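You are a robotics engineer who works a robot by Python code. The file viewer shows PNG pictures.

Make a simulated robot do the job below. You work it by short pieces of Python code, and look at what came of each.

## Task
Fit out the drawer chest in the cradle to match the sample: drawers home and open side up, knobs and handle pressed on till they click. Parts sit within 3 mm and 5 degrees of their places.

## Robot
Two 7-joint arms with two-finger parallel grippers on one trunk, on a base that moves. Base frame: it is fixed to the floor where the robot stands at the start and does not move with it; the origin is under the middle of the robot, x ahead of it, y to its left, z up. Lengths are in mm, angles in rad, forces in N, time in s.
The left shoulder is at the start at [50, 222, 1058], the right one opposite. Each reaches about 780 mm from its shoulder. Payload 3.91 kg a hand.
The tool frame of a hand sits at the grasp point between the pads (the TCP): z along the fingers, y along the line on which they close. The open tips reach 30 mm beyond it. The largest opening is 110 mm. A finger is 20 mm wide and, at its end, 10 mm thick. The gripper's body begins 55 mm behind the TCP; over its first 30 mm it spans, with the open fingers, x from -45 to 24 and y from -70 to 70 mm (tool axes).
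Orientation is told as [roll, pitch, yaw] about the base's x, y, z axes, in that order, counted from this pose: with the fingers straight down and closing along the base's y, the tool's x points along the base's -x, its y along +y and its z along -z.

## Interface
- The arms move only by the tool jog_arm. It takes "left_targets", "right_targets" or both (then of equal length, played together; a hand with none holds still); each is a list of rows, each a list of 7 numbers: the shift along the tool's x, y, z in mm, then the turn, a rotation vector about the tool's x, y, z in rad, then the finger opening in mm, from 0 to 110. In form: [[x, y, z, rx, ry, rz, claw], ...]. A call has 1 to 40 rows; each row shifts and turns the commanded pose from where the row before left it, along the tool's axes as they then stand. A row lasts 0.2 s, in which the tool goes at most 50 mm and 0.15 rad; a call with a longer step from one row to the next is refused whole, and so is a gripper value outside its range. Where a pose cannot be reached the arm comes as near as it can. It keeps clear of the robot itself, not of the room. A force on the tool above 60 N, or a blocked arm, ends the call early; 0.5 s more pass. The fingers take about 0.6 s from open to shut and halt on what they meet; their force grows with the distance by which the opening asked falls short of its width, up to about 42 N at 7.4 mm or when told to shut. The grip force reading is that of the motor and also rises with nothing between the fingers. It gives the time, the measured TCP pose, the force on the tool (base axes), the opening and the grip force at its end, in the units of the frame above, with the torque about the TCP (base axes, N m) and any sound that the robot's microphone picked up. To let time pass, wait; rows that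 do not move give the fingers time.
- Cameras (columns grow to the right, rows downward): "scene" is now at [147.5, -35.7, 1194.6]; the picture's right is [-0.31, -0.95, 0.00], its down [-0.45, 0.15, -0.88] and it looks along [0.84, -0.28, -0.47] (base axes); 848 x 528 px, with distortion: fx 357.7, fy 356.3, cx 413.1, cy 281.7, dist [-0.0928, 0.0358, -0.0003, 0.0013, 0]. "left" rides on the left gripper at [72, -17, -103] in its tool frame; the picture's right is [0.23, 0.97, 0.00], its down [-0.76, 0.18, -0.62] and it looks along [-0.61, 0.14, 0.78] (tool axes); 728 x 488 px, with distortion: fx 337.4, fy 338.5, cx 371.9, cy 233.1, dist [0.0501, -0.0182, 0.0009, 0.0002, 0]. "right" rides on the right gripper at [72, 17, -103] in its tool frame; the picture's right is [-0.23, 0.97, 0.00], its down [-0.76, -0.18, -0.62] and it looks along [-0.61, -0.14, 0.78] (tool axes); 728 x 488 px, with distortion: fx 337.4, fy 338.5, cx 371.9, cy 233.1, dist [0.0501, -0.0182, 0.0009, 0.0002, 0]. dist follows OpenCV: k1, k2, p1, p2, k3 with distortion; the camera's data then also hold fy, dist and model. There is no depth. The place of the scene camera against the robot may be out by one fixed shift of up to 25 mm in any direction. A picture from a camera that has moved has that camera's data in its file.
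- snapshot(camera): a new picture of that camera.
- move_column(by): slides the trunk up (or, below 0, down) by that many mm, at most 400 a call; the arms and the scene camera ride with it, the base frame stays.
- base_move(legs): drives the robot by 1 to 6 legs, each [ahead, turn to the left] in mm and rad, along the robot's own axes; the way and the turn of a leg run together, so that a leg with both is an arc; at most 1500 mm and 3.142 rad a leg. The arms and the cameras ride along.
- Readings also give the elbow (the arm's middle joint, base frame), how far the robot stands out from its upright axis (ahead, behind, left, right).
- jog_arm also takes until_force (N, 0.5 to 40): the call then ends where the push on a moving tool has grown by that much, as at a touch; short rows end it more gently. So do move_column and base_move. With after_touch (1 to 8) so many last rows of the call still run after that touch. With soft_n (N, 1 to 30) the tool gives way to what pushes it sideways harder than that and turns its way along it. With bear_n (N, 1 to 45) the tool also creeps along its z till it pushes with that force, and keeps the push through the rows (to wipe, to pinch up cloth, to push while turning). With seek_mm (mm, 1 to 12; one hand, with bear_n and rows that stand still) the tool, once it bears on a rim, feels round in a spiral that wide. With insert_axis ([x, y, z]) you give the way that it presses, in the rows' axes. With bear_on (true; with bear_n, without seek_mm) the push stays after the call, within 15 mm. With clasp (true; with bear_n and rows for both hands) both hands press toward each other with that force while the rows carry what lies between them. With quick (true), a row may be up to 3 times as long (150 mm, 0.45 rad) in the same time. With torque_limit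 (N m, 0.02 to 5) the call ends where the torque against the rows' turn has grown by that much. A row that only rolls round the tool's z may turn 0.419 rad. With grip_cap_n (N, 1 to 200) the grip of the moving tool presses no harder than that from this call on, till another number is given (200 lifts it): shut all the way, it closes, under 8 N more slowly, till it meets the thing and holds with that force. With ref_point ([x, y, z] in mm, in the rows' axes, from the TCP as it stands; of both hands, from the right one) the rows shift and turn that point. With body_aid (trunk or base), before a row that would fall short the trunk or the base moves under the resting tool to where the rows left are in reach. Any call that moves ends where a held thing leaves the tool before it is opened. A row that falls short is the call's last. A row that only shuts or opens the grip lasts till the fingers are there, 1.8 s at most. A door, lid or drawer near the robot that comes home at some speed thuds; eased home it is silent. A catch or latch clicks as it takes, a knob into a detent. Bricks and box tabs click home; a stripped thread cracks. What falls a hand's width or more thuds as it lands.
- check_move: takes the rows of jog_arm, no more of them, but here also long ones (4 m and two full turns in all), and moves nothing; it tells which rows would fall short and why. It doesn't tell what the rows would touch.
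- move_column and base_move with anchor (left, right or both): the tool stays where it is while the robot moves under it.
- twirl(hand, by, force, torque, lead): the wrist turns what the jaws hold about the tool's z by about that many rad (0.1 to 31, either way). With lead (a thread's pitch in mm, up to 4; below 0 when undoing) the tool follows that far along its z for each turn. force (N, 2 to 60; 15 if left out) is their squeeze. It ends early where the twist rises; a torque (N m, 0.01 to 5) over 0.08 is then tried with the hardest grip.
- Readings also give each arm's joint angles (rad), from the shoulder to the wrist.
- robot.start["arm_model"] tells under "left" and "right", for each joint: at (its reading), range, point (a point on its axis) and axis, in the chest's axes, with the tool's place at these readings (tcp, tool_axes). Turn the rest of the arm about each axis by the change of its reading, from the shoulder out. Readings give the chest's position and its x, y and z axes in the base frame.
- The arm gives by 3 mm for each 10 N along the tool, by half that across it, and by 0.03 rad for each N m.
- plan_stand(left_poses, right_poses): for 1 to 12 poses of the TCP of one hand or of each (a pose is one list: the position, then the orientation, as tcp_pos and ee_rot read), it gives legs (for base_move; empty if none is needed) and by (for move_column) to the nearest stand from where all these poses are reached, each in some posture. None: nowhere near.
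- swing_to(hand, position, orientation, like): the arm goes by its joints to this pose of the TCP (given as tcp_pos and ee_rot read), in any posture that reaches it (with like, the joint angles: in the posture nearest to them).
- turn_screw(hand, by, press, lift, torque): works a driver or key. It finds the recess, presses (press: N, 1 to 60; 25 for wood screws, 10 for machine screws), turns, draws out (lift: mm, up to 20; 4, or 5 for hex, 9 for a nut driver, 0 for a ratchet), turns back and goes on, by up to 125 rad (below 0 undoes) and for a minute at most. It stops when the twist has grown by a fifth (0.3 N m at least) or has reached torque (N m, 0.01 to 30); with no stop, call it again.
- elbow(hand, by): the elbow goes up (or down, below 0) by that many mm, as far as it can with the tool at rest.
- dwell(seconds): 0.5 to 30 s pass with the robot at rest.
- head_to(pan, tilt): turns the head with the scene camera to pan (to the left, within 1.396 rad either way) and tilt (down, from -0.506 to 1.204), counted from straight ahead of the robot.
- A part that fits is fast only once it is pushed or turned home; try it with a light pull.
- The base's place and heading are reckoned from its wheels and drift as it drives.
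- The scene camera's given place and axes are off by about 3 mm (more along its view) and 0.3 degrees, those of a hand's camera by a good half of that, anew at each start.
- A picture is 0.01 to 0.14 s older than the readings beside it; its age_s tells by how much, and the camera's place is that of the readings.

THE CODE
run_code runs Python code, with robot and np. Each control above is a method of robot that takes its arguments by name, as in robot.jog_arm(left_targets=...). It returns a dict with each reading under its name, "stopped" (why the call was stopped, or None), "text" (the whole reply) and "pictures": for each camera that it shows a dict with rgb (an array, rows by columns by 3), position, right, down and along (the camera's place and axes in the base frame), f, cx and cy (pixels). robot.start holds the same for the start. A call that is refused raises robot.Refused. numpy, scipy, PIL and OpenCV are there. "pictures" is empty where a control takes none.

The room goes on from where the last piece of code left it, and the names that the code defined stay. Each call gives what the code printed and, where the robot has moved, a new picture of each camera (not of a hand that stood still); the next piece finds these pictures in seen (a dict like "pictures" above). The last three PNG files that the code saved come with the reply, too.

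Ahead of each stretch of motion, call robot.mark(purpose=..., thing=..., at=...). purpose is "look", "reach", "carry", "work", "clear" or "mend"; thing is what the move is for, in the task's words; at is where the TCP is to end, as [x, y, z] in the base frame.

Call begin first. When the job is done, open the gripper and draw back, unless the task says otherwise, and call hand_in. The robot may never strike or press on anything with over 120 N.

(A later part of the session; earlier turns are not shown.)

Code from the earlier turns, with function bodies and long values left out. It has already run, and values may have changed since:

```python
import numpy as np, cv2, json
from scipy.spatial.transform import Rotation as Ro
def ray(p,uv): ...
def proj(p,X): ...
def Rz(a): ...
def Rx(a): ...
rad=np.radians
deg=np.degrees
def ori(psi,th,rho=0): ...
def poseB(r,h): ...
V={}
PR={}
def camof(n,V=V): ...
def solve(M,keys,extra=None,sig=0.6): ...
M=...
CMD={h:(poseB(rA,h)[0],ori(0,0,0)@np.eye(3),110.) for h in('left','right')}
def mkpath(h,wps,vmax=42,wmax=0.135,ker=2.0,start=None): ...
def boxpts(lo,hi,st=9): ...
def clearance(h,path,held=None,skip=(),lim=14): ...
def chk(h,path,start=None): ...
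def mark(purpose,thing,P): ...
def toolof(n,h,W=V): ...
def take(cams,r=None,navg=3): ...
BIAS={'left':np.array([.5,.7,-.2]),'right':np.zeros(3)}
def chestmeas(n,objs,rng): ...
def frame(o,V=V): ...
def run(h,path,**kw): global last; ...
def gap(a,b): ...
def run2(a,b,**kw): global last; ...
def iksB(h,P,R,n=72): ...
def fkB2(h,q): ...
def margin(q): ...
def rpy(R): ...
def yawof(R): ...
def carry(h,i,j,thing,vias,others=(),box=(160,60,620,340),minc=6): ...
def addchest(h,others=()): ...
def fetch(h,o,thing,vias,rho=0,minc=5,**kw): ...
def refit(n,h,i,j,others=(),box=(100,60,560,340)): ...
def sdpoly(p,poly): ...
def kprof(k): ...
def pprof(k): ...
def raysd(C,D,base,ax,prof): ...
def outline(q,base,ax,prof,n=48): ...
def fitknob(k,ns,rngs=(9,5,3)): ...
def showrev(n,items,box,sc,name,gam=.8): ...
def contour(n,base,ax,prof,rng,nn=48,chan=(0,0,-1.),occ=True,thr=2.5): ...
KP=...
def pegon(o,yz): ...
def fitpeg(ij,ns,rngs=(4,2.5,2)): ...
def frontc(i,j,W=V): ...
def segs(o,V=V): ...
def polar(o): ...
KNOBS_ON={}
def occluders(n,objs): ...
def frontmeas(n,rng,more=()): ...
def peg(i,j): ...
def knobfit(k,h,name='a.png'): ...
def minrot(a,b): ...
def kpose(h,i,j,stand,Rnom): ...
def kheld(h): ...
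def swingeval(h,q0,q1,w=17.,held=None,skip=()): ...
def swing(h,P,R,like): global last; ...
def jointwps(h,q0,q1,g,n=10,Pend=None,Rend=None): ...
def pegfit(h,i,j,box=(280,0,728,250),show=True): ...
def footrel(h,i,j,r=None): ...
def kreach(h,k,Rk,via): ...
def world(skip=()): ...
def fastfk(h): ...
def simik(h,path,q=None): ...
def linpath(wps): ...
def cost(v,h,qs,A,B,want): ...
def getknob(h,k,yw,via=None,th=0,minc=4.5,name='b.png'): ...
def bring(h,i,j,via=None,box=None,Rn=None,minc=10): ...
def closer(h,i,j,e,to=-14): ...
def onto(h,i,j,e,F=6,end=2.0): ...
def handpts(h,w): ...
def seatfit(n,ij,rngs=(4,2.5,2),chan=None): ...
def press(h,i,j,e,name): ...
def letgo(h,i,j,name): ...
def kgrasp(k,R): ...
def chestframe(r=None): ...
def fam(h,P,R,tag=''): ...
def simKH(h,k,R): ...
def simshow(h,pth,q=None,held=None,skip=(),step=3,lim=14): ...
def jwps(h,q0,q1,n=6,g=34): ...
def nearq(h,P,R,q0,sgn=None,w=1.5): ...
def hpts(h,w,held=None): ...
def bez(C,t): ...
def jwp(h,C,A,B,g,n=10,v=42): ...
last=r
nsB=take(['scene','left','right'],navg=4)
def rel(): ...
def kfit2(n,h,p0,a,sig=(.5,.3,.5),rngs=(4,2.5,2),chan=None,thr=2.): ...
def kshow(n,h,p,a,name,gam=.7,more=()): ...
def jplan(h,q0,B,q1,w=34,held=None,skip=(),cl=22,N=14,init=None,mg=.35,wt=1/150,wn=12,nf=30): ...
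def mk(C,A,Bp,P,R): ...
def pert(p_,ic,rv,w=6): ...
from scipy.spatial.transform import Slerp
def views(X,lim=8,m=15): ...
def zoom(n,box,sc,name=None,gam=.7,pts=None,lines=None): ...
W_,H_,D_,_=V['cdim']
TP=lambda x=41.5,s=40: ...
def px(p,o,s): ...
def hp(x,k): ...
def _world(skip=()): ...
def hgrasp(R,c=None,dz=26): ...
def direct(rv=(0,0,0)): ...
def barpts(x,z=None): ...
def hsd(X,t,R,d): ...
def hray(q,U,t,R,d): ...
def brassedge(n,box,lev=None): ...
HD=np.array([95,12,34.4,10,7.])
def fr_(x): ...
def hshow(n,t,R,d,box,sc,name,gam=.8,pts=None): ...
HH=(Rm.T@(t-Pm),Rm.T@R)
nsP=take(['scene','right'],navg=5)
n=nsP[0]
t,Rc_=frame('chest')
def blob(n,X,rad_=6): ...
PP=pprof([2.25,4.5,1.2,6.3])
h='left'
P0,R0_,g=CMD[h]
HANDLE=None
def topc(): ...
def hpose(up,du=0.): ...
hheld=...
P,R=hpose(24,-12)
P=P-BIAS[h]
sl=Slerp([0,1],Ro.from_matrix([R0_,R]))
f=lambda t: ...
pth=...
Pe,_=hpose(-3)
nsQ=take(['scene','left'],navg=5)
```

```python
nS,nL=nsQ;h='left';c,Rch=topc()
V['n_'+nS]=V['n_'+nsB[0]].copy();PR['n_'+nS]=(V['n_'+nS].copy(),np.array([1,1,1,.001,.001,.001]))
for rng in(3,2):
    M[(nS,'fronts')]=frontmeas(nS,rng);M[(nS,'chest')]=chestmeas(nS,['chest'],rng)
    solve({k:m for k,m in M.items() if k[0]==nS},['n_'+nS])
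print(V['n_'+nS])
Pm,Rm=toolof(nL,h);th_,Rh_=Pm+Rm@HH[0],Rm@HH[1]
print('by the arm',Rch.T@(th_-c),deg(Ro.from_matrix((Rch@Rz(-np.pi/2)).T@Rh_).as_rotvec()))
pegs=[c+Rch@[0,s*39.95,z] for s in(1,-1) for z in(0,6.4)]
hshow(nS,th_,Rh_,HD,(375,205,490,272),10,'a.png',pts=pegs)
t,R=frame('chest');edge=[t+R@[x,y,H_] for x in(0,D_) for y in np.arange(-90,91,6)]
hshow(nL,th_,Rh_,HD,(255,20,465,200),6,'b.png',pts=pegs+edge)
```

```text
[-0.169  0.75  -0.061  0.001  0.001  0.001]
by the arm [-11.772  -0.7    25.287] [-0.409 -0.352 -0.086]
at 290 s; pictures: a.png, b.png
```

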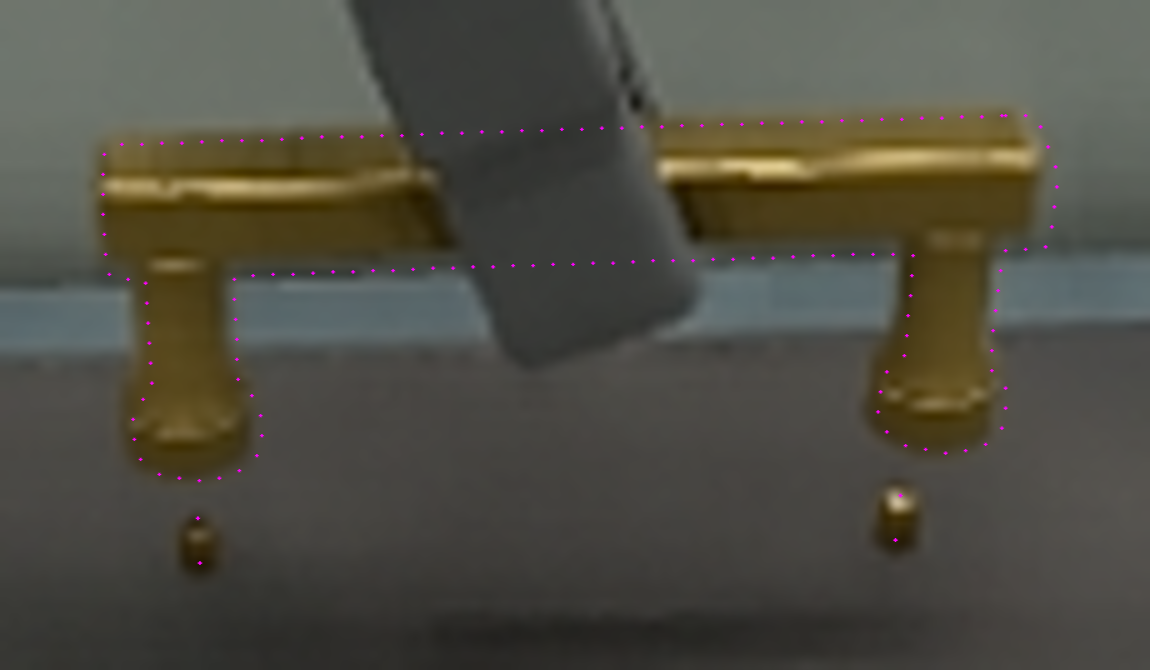

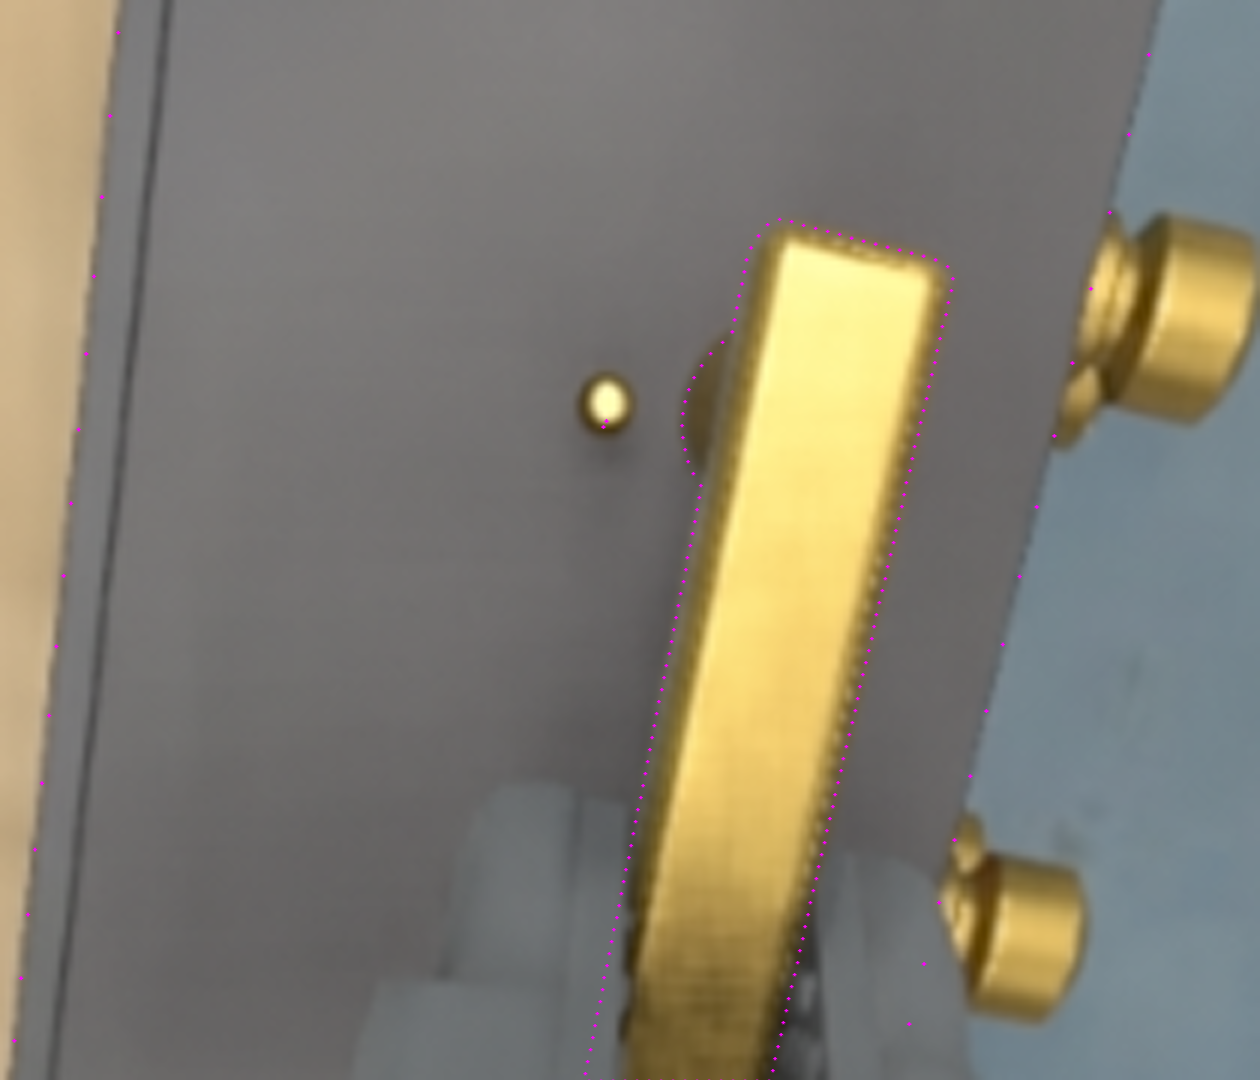

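```python
h='left';P0,R0_,g=CMD[h];Rt=Rch@Rz(-np.pi/2);Qc=Rt@Rh_.T
e=np.array([-11.8,.8,25.3]);ref=th_-Pm   # foot centre from the TCP
R1=Qc@R0_;P1=P0+ref-Qc@ref-Rch@(e-[0,0,10.5])
pth=mkpath(h,[(P1+[0,0,3],R1,g,7),(P1,R1,g,5)],ker=1.5);print([np.round(p[0],1) for p in pth])
r=run(h,pth)
nS,nL=take(['scene','left'],navg=5)
V['n_'+nS]=V['n_'+nsB[0]].copy();PR['n_'+nS]=(V['n_'+nS].copy(),np.array([1,1,1,.001,.001,.001]))
for rng in(3,2):
    M[(nS,'fronts')]=frontmeas(nS,rng);M[(nS,'chest')]=chestmeas(nS,['chest'],rng)
    solve({k:m for k,m in M.items() if k[0]==nS},['n_'+nS])
Pm,Rm=toolof(nL,h);th_,Rh_=Pm+Rm@HH[0],Rm@HH[1]
print('by the arm',Rch.T@(th_-c),deg(Ro.from_matrix(Rt.T@Rh_).as_rotvec()))
hshow(nS,c+Rch@[0,0,10.5],Rt,HD,(375,205,490,272),10,'a.png',pts=pegs)
hshow(nL,th_,Rh_,HD,(255,20,505,220),5,'b.png',pts=pegs+edge+[peg(i,2)[0]+peg(i,2)[1]*z+[0,s*9,0] for i in(1,2) for z in(11.5,19.5) for s in(-1,1)])
```

```text
[array([ 755.6,  -89.1, 1111.8]), array([ 759.3,  -89.5, 1108. ]), array([ 763.3,  -89.9, 1103.8]), array([ 765.4,  -90.1, 1099.9]), array([ 765.5,  -90.1, 1098.5])]
left t 291.6 P [765.1, -88.1, 1096.3] err [-0.5, 2.1, -2.2] rot [-0.69, 0.3, -0.09] F [0.1, 0.4, -0.5] T [0.01, -0.01, 0.05] w 11.0 42.4 q [1.62, 0.26, -1.35, 1.44, -1.41, 1.48, -0.38] elb [642.0, 228.0, 1204.0]
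by the arm [-0.839 -0.992  8.993] [ 0.031 -0.311 -0.115]
at 292 s; pictures: scene, left, a.png, b.png
```

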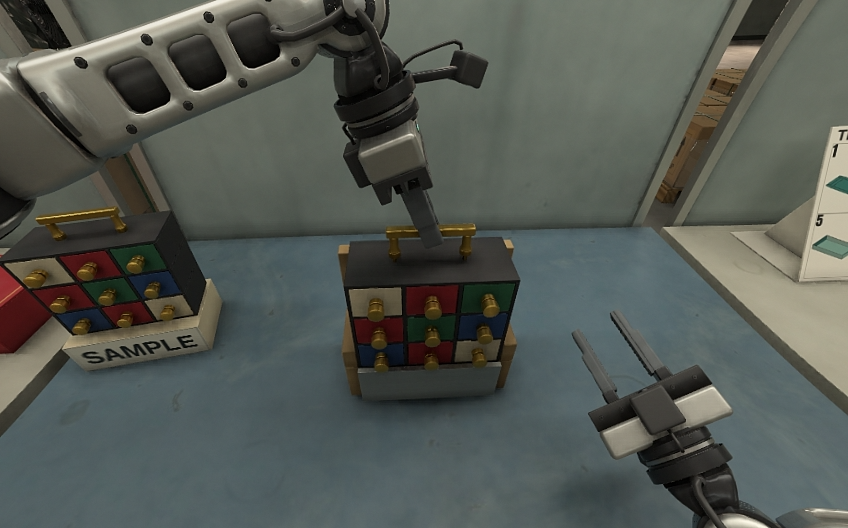

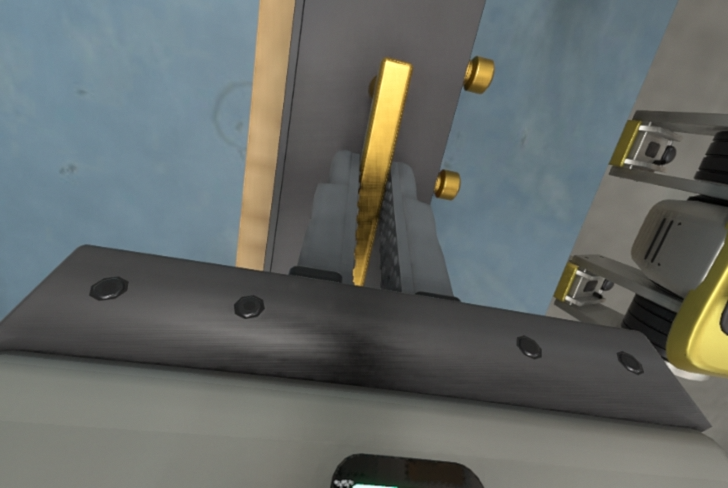

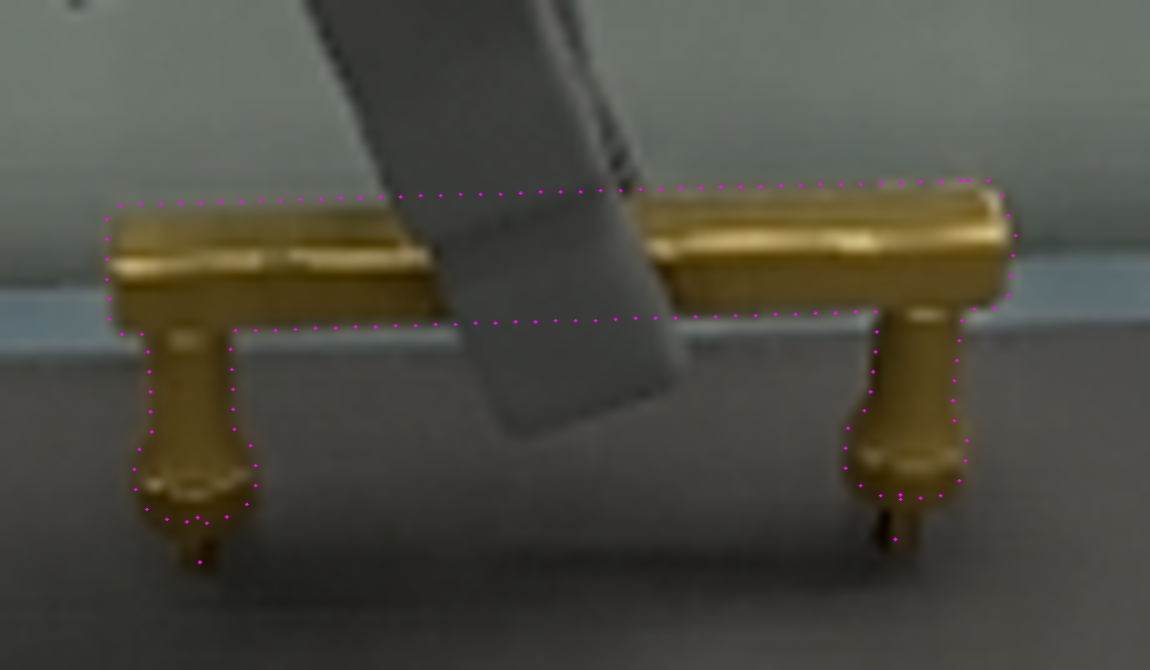

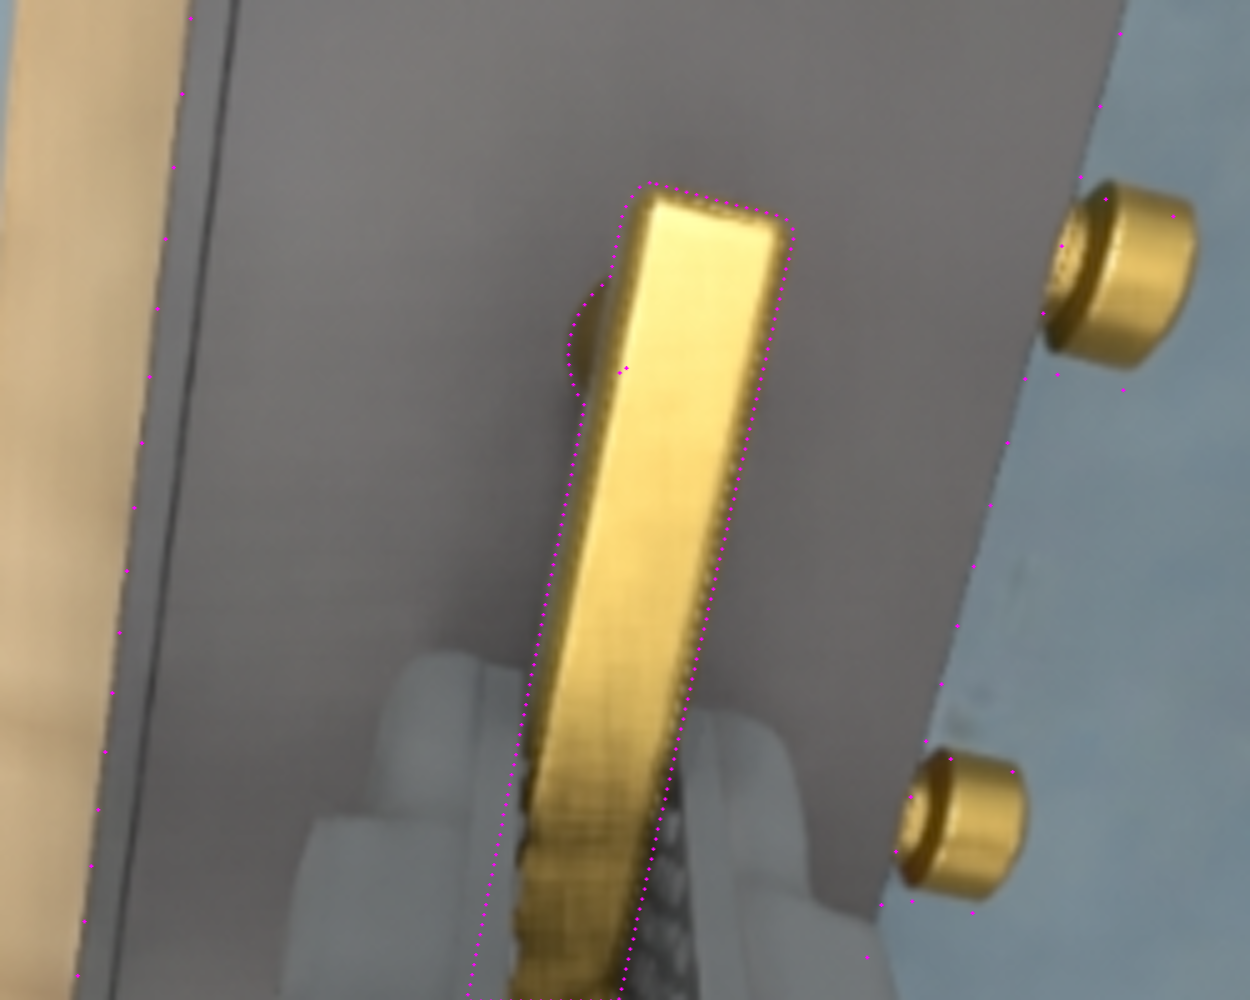

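```python
h='left';P0,R0_,g=CMD[h];P1=P0+[.5,-.35,0]
mark('work','handle',P1-[0,0,10.5])
r=run(h,[(P1-Rch[:,2]*d,R0_,g) for d in np.linspace(1.5,14.5,10)],until_force=22)
def hrel(r=None):
    Pm,Rm=poseB(r or last,'left');return Rch.T@(Pm+Rm@HH[0]-c),deg(Ro.from_matrix(Rt.T@Rm@HH[1]).as_rotvec())
print(hrel())
nS,nL=take(['scene','left'],navg=5);V['n_'+nS]=V['n_'+nsQ[0]].copy()
for rng in(3,2):
    M[(nS,'fronts')]=frontmeas(nS,rng);M[(nS,'chest')]=chestmeas(nS,['chest'],rng)
    PR['n_'+nS]=(V['n_'+nsQ[0]].copy(),np.array([1,1,1,.001,.001,.001]));solve({k:m for k,m in M.items() if k[0]==nS},['n_'+nS])
hshow(nS,c,Rt,HD,(375,215,490,282),10,'a.png')
```

```text
left t 293.9 P [767.2, -88.2, 1088.1] err [1.2, 2.3, 4.1] rot [-0.52, 0.09, -0.13] F [0.3, -0.1, 7.9] T [0.23, -0.01, -0.04] w 11.0 42.5 q [1.61, 0.26, -1.36, 1.44, -1.42, 1.47, -0.38] elb [643.0, 230.0, 1198.0]
    heard: snap
(array([ 1.407, -0.236,  0.699]), array([ 0.323, -0.164, -0.044]))
at 294 s; pictures: scene, left, a.png
```

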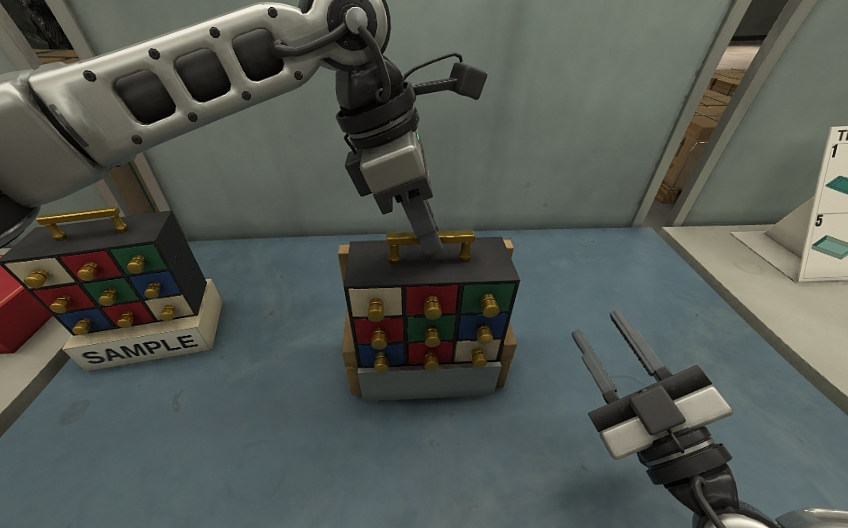

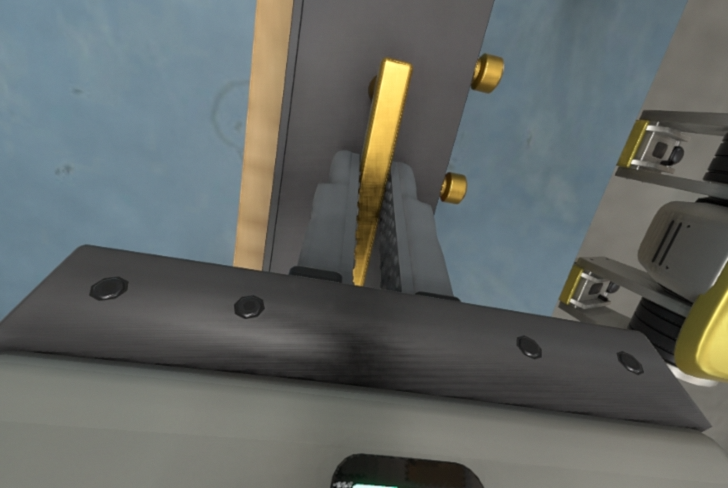

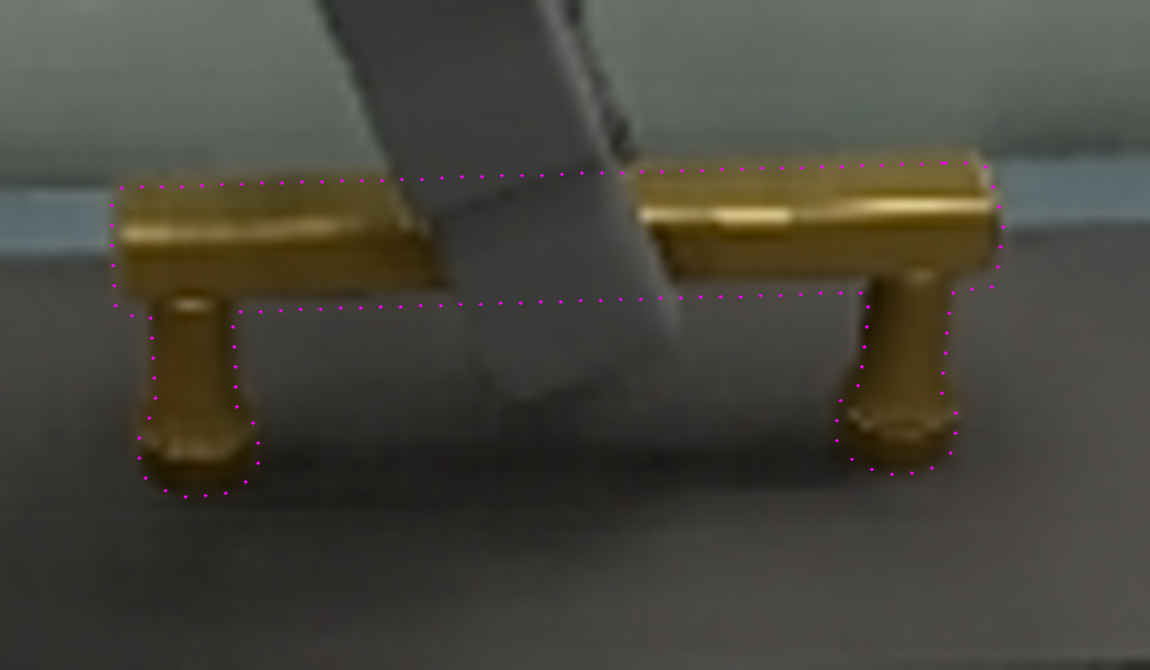

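```python
h='left';P0,R0_,g=CMD[h]
# lean the press a little toward the right post
Qx=Rx(rad(.9));R1=Qx@R0_;ref=c-poseB(last,h)[0];print(Qx@np.array([0,-40,0]))
P1=P0+ref-Qx@ref
r=run(h,[(P0+(P1-P0)*f-Rch[:,2]*4.5*f,Rx(rad(.9*f))@R0_,g) for f in(.25,.5,.75,1)],until_force=16);print(hrel())
```

```text
[  0.    -39.995  -0.628]
left t 295.0 P [767.1, -88.3, 1088.0] err [1.2, 3.0, 8.4] rot [-1.3, -0.02, -0.09] F [-2.0, 2.1, 16.3] T [-0.27, 0.02, 0.01] w 11.0 41.7 q [1.61, 0.26, -1.36, 1.44, -1.43, 1.47, -0.38] elb [644.0, 229.0, 1202.0]
(array([ 1.438, -0.264,  0.584]), array([ 0.431, -0.049, -0.005]))
at 295 s; pictures: scene
```

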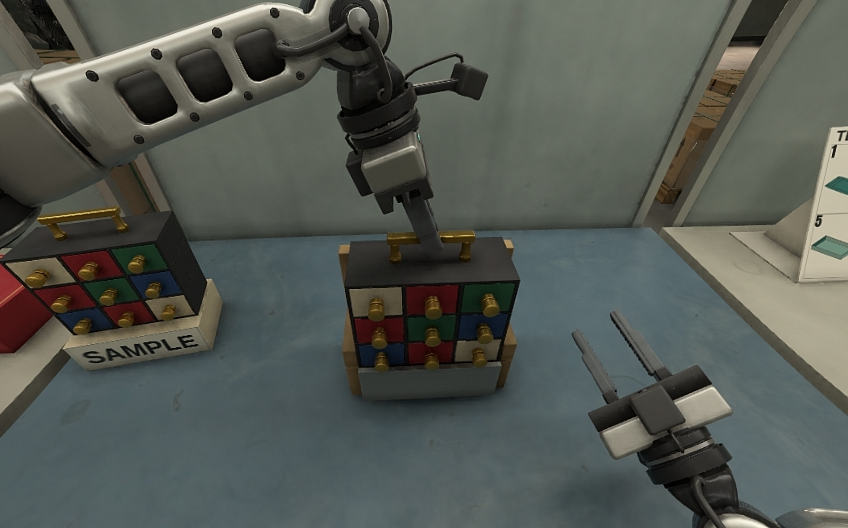

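```python
h='left';P0,R0_,g=CMD[h];Qx=Rx(rad(-1.2));P1=P0+ref-Qx@ref
r=run(h,[(P0+(P1-P0)*f+Rch[:,2]*11.3*f,Rx(rad(-1.2*f))@R0_,g) for f in(.3,.6,.85,1)]);print(hrel())
```

```text
left t 296.1 P [767.3, -88.1, 1088.0] err [1.3, 2.1, -2.7] rot [-0.1, 0.41, -0.13] F [-2.6, -0.4, -3.3] T [0.14, -0.05, 0.03] w 11.0 42.5 q [1.61, 0.26, -1.36, 1.44, -1.42, 1.48, -0.38] elb [644.0, 228.0, 1204.0]
(array([ 1.228, -0.109,  0.587]), array([ 0.   , -0.049, -0.047]))
at 296 s; pictures: scene
```

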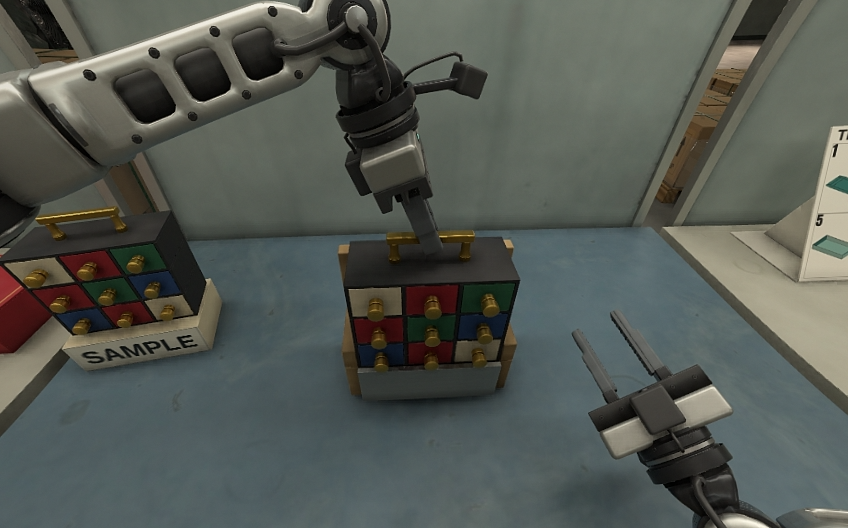

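```python
h='left';P0,R0_,g=CMD[h]
pth=[(P0+[0,0,-1.5],R0_,36.)]+mkpath(h,[(P0+[0,10,42],R0_,38,24),(np.array([715,70,1140.]),ori(-72,22,180),40,36)],start=(P0+[0,0,-1.5],R0_,36.))
Q=simik(h,pth);t=chk(h,pth)['text'];print(np.round(Q[-1],2),t,[np.round(p[0]) for p in pth[:5]]);assert 'every row' in t
mark('clear','handle',pth[-1][0]);r=run(h,pth)
nsF=take(['scene','left','right'],navg=6);print(nsF)
n=nsF[0];V['n_'+n]=V['n_'+nsQ[0]].copy();PR['n_'+n]=(V['n_'+n].copy(),np.array([1,1,1,.001,.001,.001]))
for rng in(3,2):
    M[(n,'fronts')]=frontmeas(n,rng);M[(n,'chest')]=chestmeas(n,['chest'],rng)
    solve({k:m for k,m in M.items() if k[0]==n},['n_'+n])
print(V['n_'+n],{ij:seatfit(n,ij) for ij in sorted(KNOBS_ON)})
zoom(n,(325,215,535,410),5,'a.png');zoom(n,(0,195,230,380),4,'b.png')
```

```text
[ 1.66  0.83 -1.23  1.93 -1.32  1.54 -0.09] every row is in reach [array([ 766.,  -90., 1089.]), array([ 766.,  -89., 1095.]), array([ 766.,  -85., 1110.]), array([ 764.,  -75., 1127.]), array([ 756.,  -52., 1134.])]
left t 298.5 P [716.3, 73.9, 1139.2] err [1.3, 3.9, -0.8] rot [-0.36, -0.01, 0.02] F [0.6, -0.5, -0.2] T [-0.07, -0.02, 0.01] w 40.1 0.1 q [1.66, 0.84, -1.24, 1.92, -1.31, 1.53, -0.11] elb [564.0, 379.0, 1212.0]
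['S69', 'L69', 'R69']
[-0.242  0.88  -0.059  0.001  0.001  0.001] {(0, 0): (np.float64(0.29), 0.38, 58), (0, 1): (np.float64(5.82), 0.47, 50), (0, 2): (np.float64(1.45), 0.2, 64), (1, 0): (np.float64(0.52), 0.34, 58), (1, 1): (np.float64(0.92), 0.25, 60), (1, 2): (np.float64(1.3), 0.17, 61), (2, 0): (np.float64(0.09), 0.22, 64), (2, 1): (np.float64(0.85), 0.22, 63), (2, 2): (np.float64(1.75), 0.29, 58)}
at 298 s; pictures: scene, left, a.png, b.png
```

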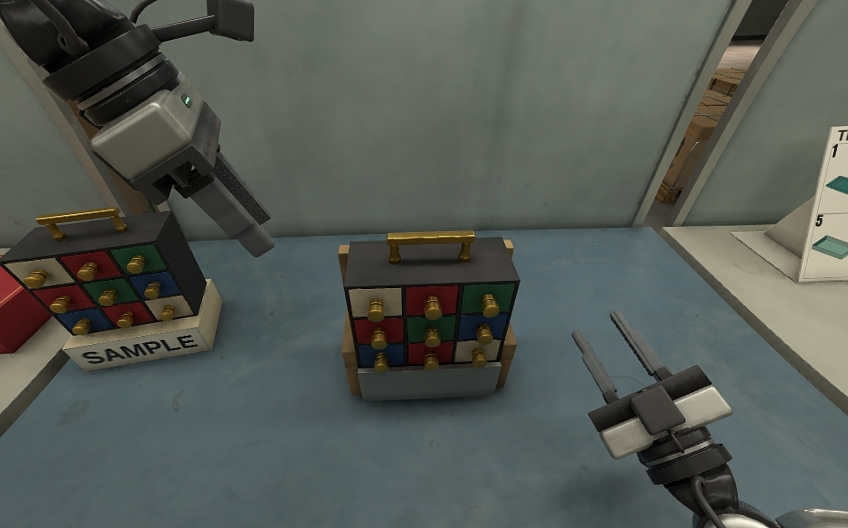

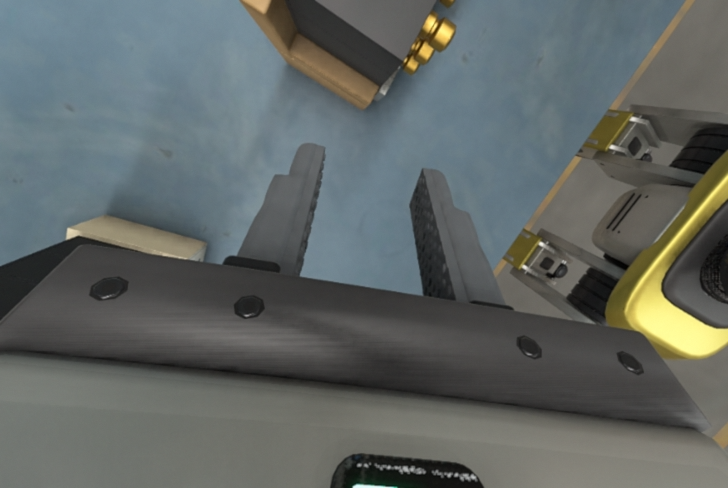

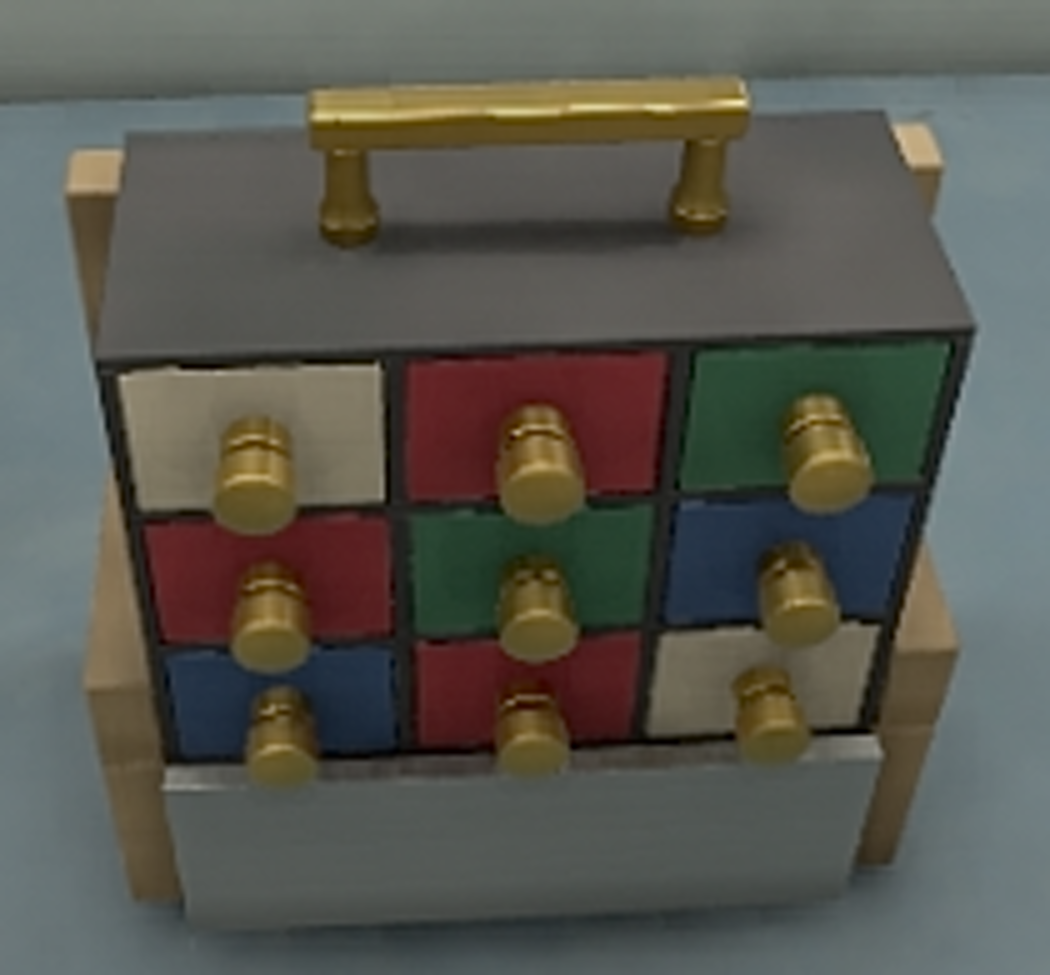

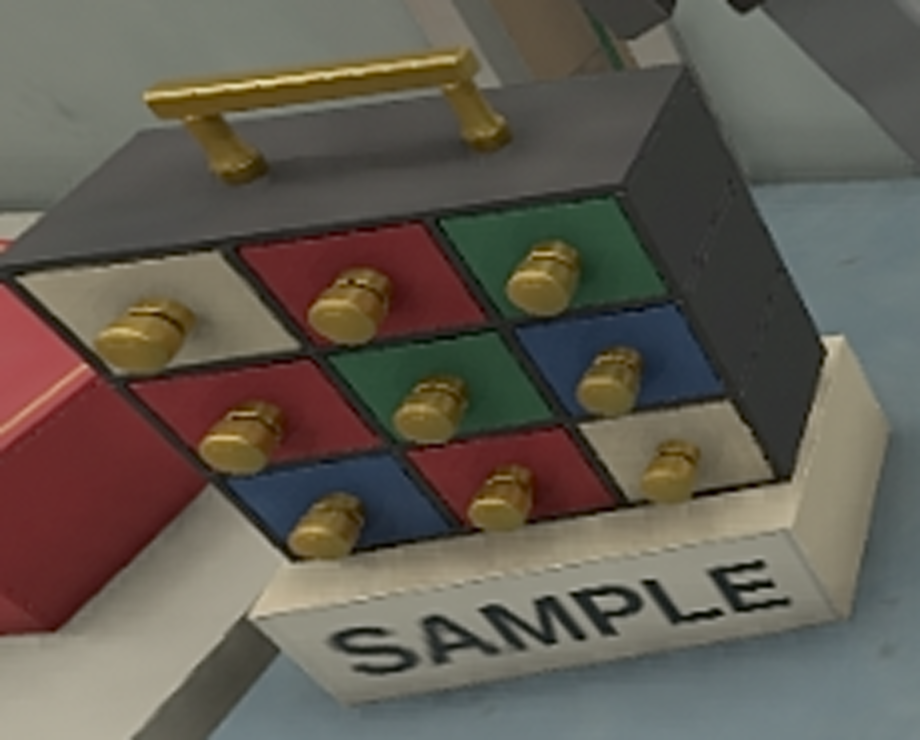

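```python
showrev(nsF[0],[(*peg(*ij),kprof(KP)) for ij in KNOBS_ON],(340,275,525,385),6,'a.png')
n=nsF[2];PR['n_'+n]=(np.zeros(6),np.array([1.,1.2,1.2,.0015,.0015,.0015]))
for rng in(4,3,2):
    M[(n,'fronts')]=frontmeas(n,rng);M[(n,'chest')]=chestmeas(n,['chest'],min(rng,3))
    solve({k:m for k,m in M.items() if k[0]==n},['n_'+n])
print(V['n_'+n],{ij:seatfit(n,ij) for ij in sorted(KNOBS_ON)})
showrev(n,[(*peg(*ij),kprof(KP)) for ij in KNOBS_ON],(460,20,728,260),4,'b.png',gam=.55)
showrev(nsF[1],[(*peg(0,j),kprof(KP)) for j in range(3)],(360,0,480,110),8,'c.png')
print({ij:seatfit(nsF[1],ij) for ij in[(0,0),(0,1),(0,2)]})
```

```text
[-0.916  0.891  0.481 -0.    -0.    -0.   ] {(0, 0): None, (0, 1): (np.float64(-0.51), 0.47, 30), (0, 2): (np.float64(0.73), 0.41, 42), (1, 0): None, (1, 1): (np.float64(0.83), 0.48, 61), (1, 2): (np.float64(1.11), 0.61, 63), (2, 0): (np.float64(0.75), 0.29, 45), (2, 1): (np.float64(0.81), 0.44, 61), (2, 2): (np.float64(1.12), 0.35, 64)}
{(0, 0): (np.float64(-1.37), 0.53, 39), (0, 1): (np.float64(-1.88), 0.29, 44), (0, 2): (np.float64(0.87), 0.51, 61)}
at 298 s; pictures: a.png, b.png, c.png
```

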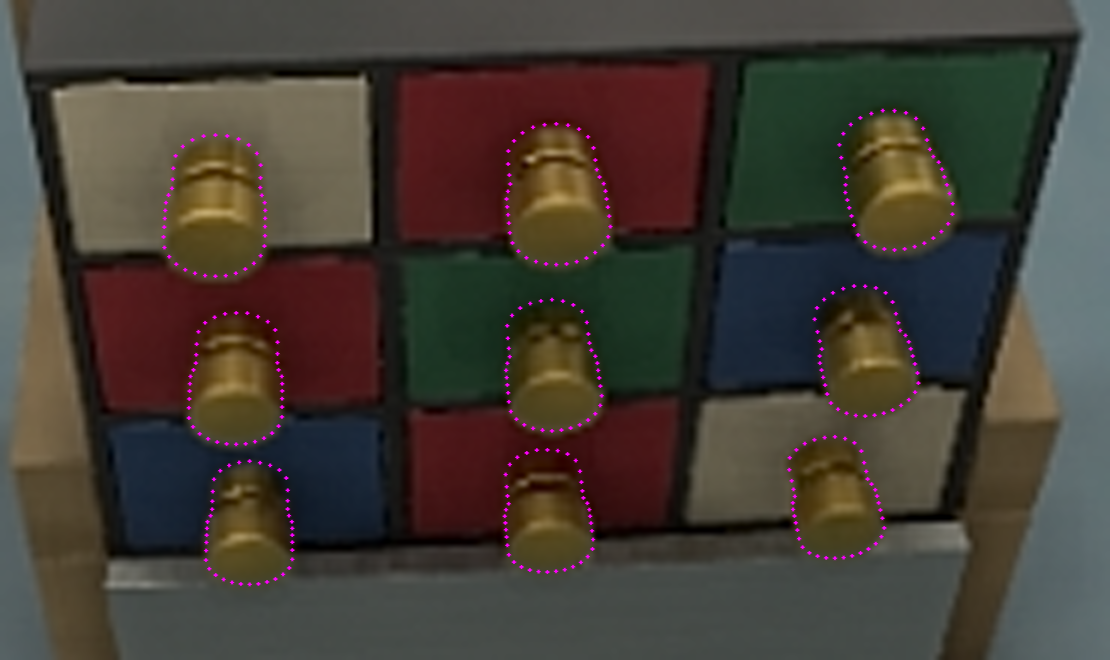

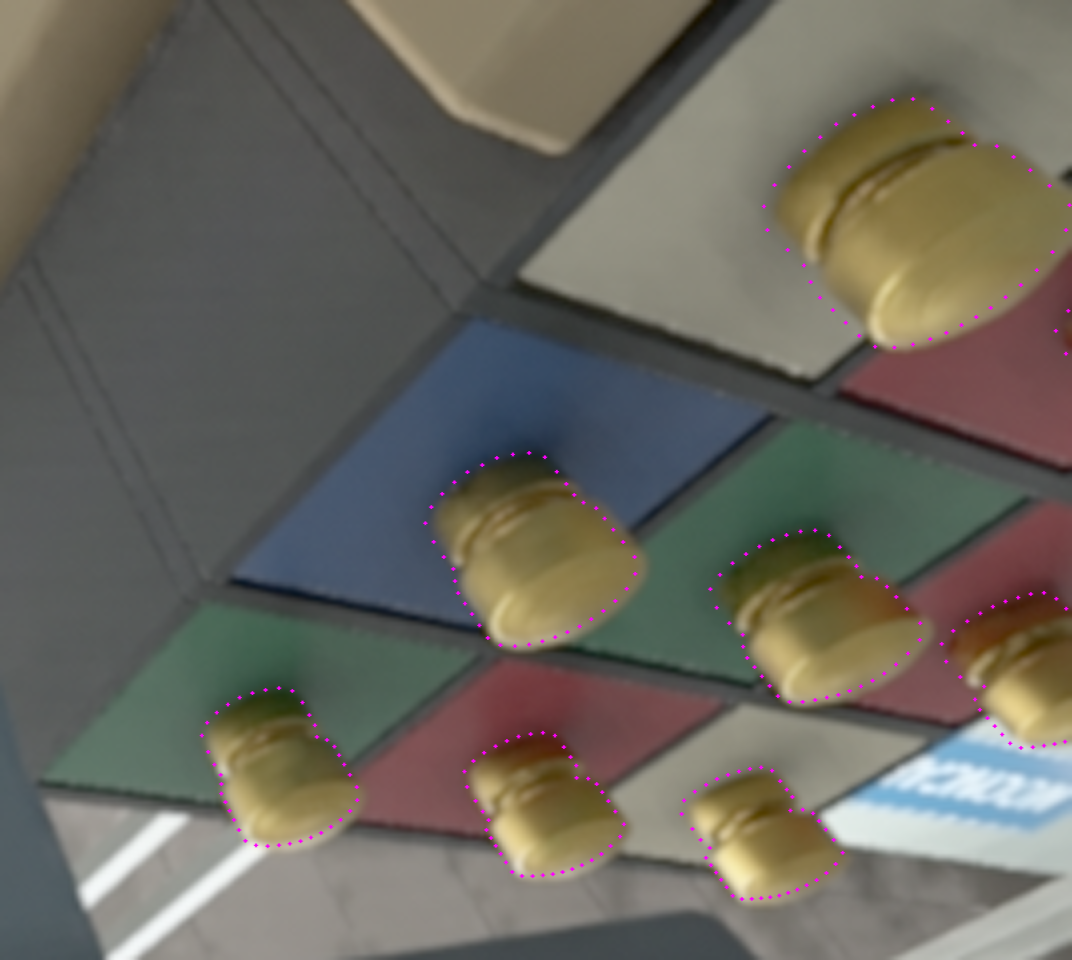

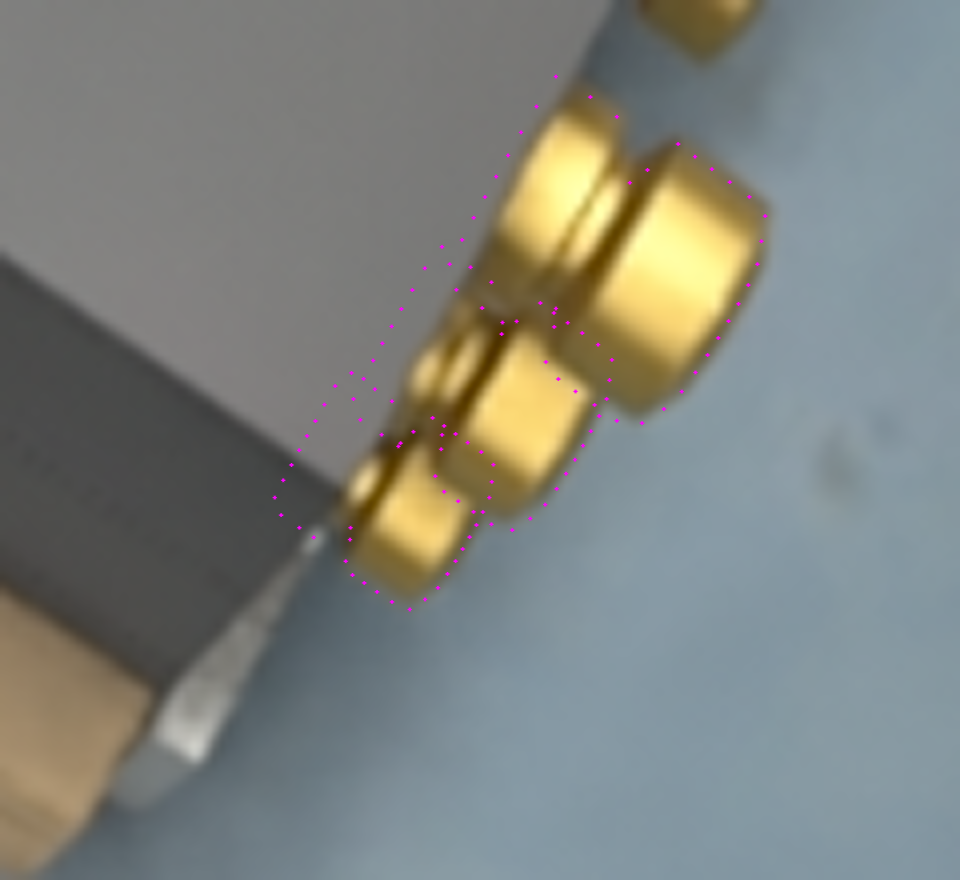

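Request:
hand_in()

```text
Handed in.
```

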